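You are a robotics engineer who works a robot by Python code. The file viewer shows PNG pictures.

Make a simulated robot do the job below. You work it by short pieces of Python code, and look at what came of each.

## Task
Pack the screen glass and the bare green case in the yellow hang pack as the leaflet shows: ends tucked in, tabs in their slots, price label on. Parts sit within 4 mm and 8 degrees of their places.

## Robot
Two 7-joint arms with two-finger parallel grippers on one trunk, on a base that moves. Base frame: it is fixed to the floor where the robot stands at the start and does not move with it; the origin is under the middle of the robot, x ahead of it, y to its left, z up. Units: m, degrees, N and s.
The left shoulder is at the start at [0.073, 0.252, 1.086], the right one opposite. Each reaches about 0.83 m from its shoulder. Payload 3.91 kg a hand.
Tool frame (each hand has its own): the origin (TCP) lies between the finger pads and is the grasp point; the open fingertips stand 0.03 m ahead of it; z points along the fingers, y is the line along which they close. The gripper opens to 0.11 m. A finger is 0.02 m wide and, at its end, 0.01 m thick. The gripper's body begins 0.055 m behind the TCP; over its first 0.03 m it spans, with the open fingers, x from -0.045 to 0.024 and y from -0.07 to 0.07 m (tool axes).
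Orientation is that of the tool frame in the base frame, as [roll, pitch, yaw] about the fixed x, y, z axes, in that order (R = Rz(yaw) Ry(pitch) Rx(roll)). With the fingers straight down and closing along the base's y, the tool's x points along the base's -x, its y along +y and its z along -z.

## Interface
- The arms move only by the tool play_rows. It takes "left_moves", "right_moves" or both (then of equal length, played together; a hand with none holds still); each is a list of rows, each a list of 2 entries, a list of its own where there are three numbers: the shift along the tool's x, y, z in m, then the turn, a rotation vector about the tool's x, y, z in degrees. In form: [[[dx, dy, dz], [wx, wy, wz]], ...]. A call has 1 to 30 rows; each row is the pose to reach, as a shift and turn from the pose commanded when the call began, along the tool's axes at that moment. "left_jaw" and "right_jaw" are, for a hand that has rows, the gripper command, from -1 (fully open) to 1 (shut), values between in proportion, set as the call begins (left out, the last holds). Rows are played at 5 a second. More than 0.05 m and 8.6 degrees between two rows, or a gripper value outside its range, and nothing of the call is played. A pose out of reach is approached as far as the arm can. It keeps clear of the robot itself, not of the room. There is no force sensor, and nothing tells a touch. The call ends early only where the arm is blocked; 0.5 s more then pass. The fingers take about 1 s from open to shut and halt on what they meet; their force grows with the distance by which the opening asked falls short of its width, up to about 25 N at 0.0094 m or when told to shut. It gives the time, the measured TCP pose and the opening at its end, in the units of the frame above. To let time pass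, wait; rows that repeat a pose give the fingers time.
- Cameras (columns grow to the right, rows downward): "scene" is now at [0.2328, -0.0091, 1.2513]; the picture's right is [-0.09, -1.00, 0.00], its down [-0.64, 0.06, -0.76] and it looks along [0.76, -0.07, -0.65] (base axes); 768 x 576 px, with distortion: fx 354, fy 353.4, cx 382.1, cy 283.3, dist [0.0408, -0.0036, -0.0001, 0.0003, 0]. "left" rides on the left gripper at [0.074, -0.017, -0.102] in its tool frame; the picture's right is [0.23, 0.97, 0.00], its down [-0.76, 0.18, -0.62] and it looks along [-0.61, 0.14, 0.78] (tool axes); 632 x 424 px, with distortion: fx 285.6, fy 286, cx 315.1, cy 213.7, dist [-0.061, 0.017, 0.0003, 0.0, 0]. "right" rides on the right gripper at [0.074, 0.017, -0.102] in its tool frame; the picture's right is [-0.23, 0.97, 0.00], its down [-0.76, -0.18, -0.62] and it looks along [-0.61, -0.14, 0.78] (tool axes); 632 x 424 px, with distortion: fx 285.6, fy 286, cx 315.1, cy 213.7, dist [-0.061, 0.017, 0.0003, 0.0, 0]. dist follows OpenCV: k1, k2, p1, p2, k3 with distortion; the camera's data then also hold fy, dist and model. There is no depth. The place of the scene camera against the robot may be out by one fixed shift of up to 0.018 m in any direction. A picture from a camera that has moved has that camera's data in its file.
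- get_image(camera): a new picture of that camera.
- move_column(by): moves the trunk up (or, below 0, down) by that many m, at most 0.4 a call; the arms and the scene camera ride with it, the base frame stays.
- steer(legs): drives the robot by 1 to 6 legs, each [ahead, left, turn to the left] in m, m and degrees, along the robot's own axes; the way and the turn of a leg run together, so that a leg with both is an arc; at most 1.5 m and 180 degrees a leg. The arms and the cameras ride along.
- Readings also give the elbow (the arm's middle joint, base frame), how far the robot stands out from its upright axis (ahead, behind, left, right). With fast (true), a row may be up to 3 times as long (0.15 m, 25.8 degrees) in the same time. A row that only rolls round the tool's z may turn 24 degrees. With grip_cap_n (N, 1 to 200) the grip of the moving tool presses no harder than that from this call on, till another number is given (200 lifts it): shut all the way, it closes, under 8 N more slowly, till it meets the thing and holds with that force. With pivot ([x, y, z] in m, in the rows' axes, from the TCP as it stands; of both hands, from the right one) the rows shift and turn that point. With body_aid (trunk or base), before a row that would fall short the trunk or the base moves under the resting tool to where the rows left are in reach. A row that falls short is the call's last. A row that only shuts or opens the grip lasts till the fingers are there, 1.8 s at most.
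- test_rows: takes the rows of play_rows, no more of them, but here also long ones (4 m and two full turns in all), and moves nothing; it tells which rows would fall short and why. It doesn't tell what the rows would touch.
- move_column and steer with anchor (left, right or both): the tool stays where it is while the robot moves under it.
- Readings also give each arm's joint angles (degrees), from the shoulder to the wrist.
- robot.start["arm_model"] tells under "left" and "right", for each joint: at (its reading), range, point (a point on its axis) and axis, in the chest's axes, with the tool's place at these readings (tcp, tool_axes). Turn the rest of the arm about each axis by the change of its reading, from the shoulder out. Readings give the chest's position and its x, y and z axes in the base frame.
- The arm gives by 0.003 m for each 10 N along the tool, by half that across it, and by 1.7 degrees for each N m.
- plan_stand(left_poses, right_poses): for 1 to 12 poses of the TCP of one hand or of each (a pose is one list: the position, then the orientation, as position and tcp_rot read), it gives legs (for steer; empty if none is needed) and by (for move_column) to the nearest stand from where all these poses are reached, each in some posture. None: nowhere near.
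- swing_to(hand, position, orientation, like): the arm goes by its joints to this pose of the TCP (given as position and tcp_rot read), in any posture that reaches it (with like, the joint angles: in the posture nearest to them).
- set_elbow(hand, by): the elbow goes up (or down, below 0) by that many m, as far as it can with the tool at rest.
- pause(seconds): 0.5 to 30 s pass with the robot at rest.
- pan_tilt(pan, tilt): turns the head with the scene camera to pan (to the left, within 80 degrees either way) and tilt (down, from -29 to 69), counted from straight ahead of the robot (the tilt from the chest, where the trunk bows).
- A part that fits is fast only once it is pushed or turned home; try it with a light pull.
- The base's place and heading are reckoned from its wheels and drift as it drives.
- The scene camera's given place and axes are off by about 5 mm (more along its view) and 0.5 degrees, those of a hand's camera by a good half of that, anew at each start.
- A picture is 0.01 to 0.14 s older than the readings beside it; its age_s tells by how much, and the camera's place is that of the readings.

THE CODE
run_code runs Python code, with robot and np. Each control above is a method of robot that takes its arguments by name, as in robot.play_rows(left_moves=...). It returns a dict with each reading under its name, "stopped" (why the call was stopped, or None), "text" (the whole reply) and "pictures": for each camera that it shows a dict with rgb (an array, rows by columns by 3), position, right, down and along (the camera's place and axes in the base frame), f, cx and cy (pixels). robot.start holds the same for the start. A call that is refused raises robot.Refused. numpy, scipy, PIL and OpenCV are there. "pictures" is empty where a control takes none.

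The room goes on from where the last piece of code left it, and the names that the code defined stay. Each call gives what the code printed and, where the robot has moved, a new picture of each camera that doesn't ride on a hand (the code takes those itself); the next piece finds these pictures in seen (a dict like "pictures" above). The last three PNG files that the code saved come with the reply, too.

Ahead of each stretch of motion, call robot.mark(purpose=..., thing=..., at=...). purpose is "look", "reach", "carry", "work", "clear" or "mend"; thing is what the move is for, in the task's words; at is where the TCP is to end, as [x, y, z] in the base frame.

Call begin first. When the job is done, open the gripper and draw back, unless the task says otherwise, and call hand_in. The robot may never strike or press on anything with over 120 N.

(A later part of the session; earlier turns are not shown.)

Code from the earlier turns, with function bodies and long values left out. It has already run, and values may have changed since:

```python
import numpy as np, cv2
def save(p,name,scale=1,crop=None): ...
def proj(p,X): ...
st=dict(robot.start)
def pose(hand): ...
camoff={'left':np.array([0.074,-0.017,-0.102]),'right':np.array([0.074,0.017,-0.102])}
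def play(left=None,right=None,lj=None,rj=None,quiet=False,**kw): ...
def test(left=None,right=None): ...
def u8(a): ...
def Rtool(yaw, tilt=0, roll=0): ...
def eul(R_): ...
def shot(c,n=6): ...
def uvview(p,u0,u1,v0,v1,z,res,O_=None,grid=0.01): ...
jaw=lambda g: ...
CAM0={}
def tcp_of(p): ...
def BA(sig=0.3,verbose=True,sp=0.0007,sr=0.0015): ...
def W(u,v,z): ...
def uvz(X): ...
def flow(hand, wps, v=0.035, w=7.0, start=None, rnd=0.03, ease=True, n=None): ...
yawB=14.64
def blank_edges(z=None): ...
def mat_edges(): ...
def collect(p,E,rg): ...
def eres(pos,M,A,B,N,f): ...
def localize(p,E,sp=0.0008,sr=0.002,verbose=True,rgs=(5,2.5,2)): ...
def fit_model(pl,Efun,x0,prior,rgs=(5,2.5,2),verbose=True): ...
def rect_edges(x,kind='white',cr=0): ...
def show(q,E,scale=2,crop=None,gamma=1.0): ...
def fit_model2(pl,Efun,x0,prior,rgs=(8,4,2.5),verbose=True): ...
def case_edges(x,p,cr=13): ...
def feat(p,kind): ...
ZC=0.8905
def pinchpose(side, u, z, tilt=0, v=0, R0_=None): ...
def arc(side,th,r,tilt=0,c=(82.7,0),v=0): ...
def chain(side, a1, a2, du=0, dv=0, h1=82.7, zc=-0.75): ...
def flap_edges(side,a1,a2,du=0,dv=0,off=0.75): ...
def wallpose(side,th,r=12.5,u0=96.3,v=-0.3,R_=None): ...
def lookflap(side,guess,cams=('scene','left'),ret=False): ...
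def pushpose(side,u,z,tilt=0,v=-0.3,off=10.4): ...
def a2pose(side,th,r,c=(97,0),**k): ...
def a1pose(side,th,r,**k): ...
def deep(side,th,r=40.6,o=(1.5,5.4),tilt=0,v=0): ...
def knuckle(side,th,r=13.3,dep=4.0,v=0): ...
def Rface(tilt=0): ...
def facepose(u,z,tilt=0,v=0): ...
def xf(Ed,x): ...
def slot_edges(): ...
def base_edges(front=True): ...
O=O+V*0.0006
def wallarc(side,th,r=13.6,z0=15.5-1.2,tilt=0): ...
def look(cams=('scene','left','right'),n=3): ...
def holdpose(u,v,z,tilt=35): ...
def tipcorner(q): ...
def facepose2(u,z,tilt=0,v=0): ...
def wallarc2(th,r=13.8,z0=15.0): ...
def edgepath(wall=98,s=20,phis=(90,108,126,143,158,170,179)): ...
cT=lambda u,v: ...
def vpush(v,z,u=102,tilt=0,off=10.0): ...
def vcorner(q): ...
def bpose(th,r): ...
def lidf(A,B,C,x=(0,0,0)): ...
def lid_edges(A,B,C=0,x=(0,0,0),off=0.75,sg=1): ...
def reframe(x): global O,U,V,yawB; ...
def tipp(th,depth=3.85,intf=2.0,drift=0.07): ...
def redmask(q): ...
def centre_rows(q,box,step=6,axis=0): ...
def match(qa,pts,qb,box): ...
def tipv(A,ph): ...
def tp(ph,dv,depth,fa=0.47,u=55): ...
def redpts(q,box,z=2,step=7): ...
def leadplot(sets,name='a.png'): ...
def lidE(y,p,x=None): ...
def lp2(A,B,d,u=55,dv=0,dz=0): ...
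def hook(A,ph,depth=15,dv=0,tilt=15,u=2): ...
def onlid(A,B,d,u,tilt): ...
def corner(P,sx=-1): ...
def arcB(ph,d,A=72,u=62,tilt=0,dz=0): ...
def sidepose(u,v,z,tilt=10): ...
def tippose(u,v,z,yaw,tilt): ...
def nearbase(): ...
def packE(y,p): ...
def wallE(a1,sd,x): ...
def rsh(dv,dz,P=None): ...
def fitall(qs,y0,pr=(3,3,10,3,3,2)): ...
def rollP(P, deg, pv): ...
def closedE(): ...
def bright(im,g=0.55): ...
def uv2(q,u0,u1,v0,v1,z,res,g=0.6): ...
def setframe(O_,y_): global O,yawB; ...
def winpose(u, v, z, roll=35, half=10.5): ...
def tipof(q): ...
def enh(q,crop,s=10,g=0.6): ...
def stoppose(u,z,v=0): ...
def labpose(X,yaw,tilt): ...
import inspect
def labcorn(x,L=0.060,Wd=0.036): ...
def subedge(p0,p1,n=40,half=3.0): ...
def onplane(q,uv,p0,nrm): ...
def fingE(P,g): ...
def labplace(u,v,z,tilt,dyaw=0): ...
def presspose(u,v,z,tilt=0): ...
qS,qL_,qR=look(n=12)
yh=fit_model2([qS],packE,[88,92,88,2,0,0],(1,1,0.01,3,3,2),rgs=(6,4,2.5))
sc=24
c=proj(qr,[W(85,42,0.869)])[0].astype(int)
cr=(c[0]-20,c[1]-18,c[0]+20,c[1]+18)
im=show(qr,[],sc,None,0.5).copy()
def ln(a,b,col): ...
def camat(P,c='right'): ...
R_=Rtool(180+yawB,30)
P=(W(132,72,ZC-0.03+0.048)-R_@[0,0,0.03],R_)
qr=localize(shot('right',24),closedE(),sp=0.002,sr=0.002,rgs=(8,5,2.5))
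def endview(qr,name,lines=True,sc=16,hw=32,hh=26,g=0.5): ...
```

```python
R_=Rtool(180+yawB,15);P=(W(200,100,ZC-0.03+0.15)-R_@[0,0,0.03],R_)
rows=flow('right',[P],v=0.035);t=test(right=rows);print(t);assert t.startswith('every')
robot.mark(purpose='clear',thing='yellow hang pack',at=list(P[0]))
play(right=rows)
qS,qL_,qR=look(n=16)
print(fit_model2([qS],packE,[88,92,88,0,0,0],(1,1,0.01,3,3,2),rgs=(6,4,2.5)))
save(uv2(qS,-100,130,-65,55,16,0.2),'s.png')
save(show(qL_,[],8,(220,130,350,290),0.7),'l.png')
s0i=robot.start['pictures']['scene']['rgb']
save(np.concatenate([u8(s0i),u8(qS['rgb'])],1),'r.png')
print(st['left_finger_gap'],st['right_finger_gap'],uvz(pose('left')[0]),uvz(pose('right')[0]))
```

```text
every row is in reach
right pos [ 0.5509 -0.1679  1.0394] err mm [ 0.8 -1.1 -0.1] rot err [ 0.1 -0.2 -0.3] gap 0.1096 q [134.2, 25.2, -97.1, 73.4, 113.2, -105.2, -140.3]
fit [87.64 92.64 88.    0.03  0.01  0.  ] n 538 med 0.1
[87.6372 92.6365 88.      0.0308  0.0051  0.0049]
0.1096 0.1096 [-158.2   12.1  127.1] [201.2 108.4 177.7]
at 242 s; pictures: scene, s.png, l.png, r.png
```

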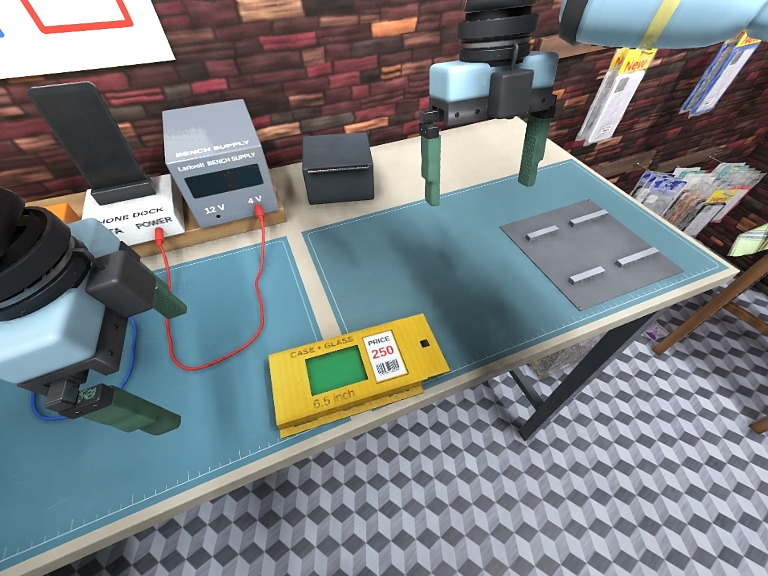

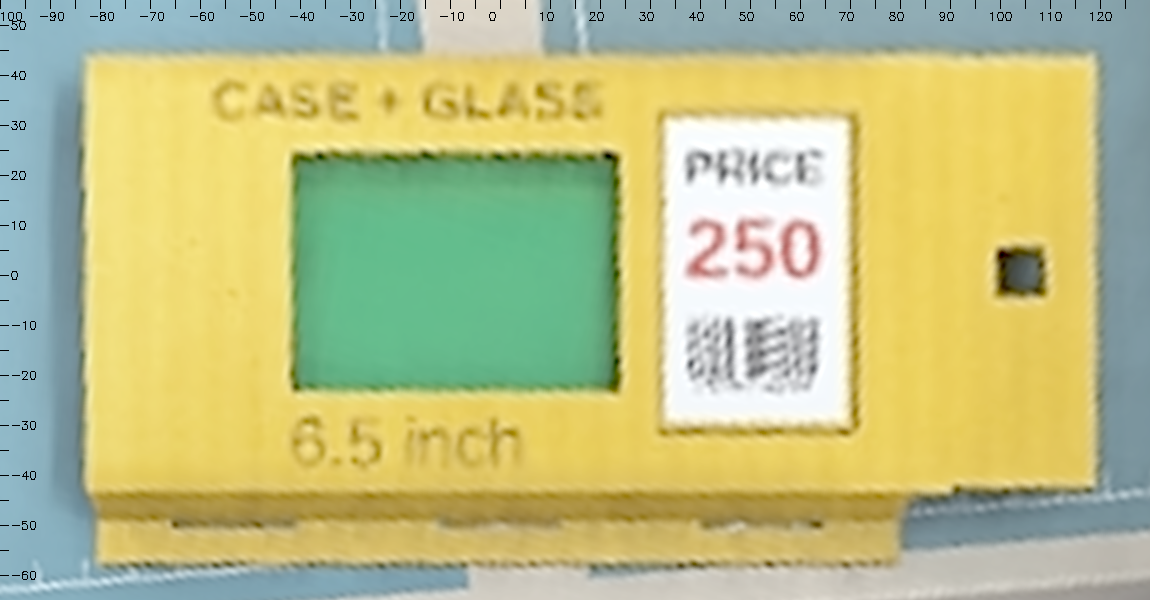

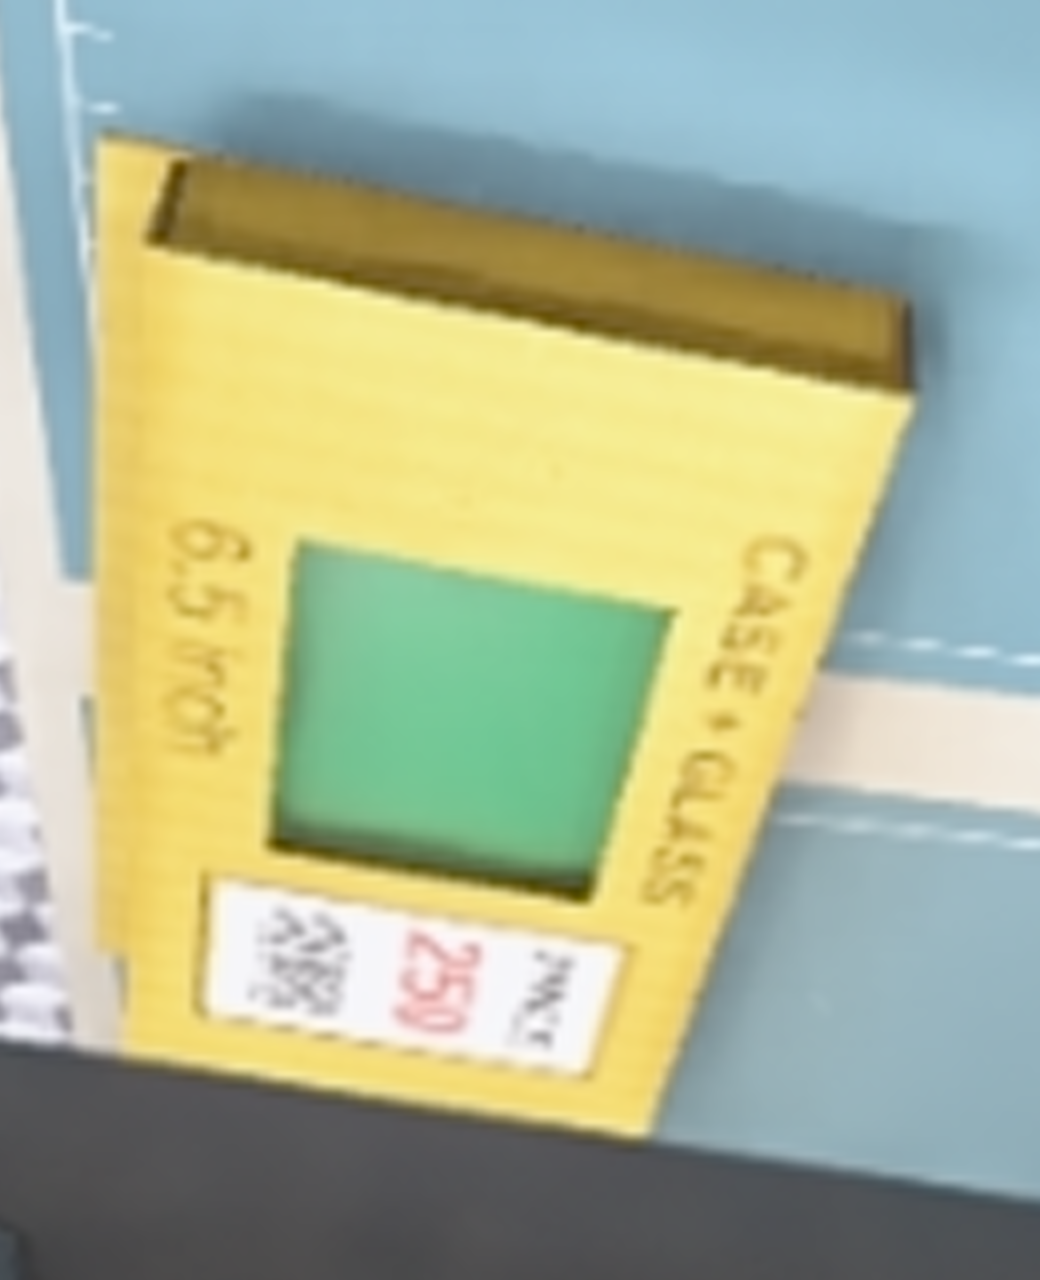

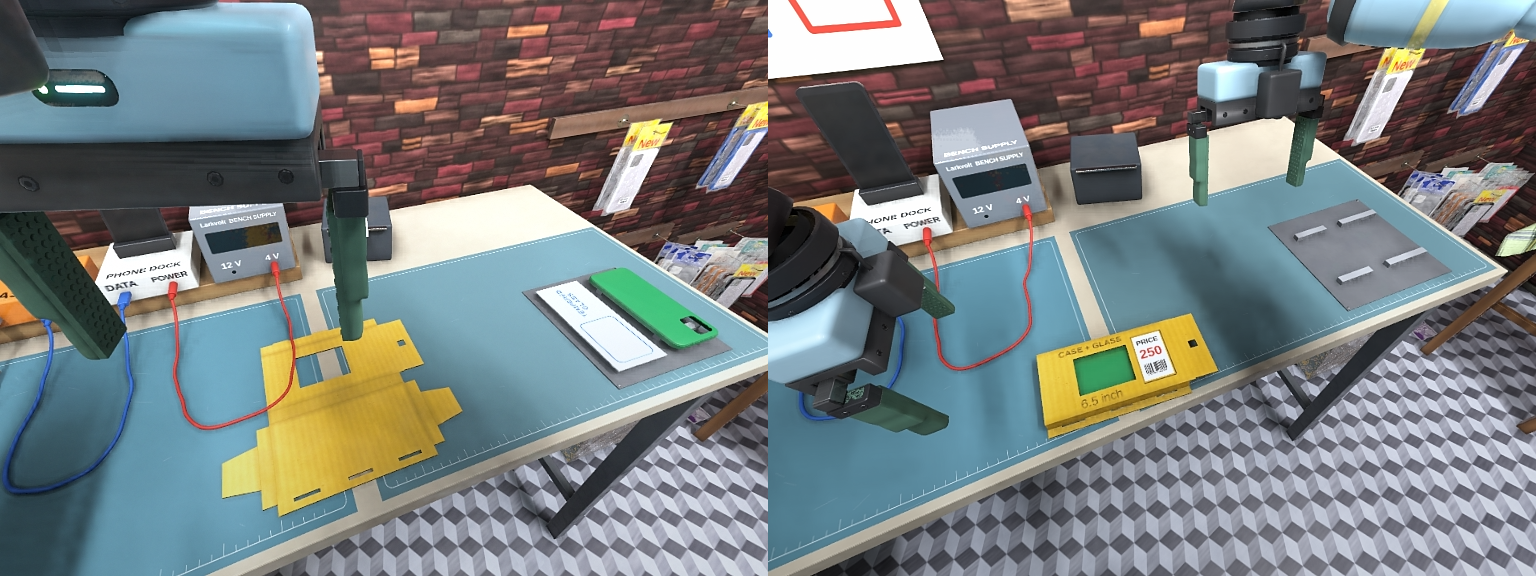

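Request:
hand_in()

```text
Handed in.
```

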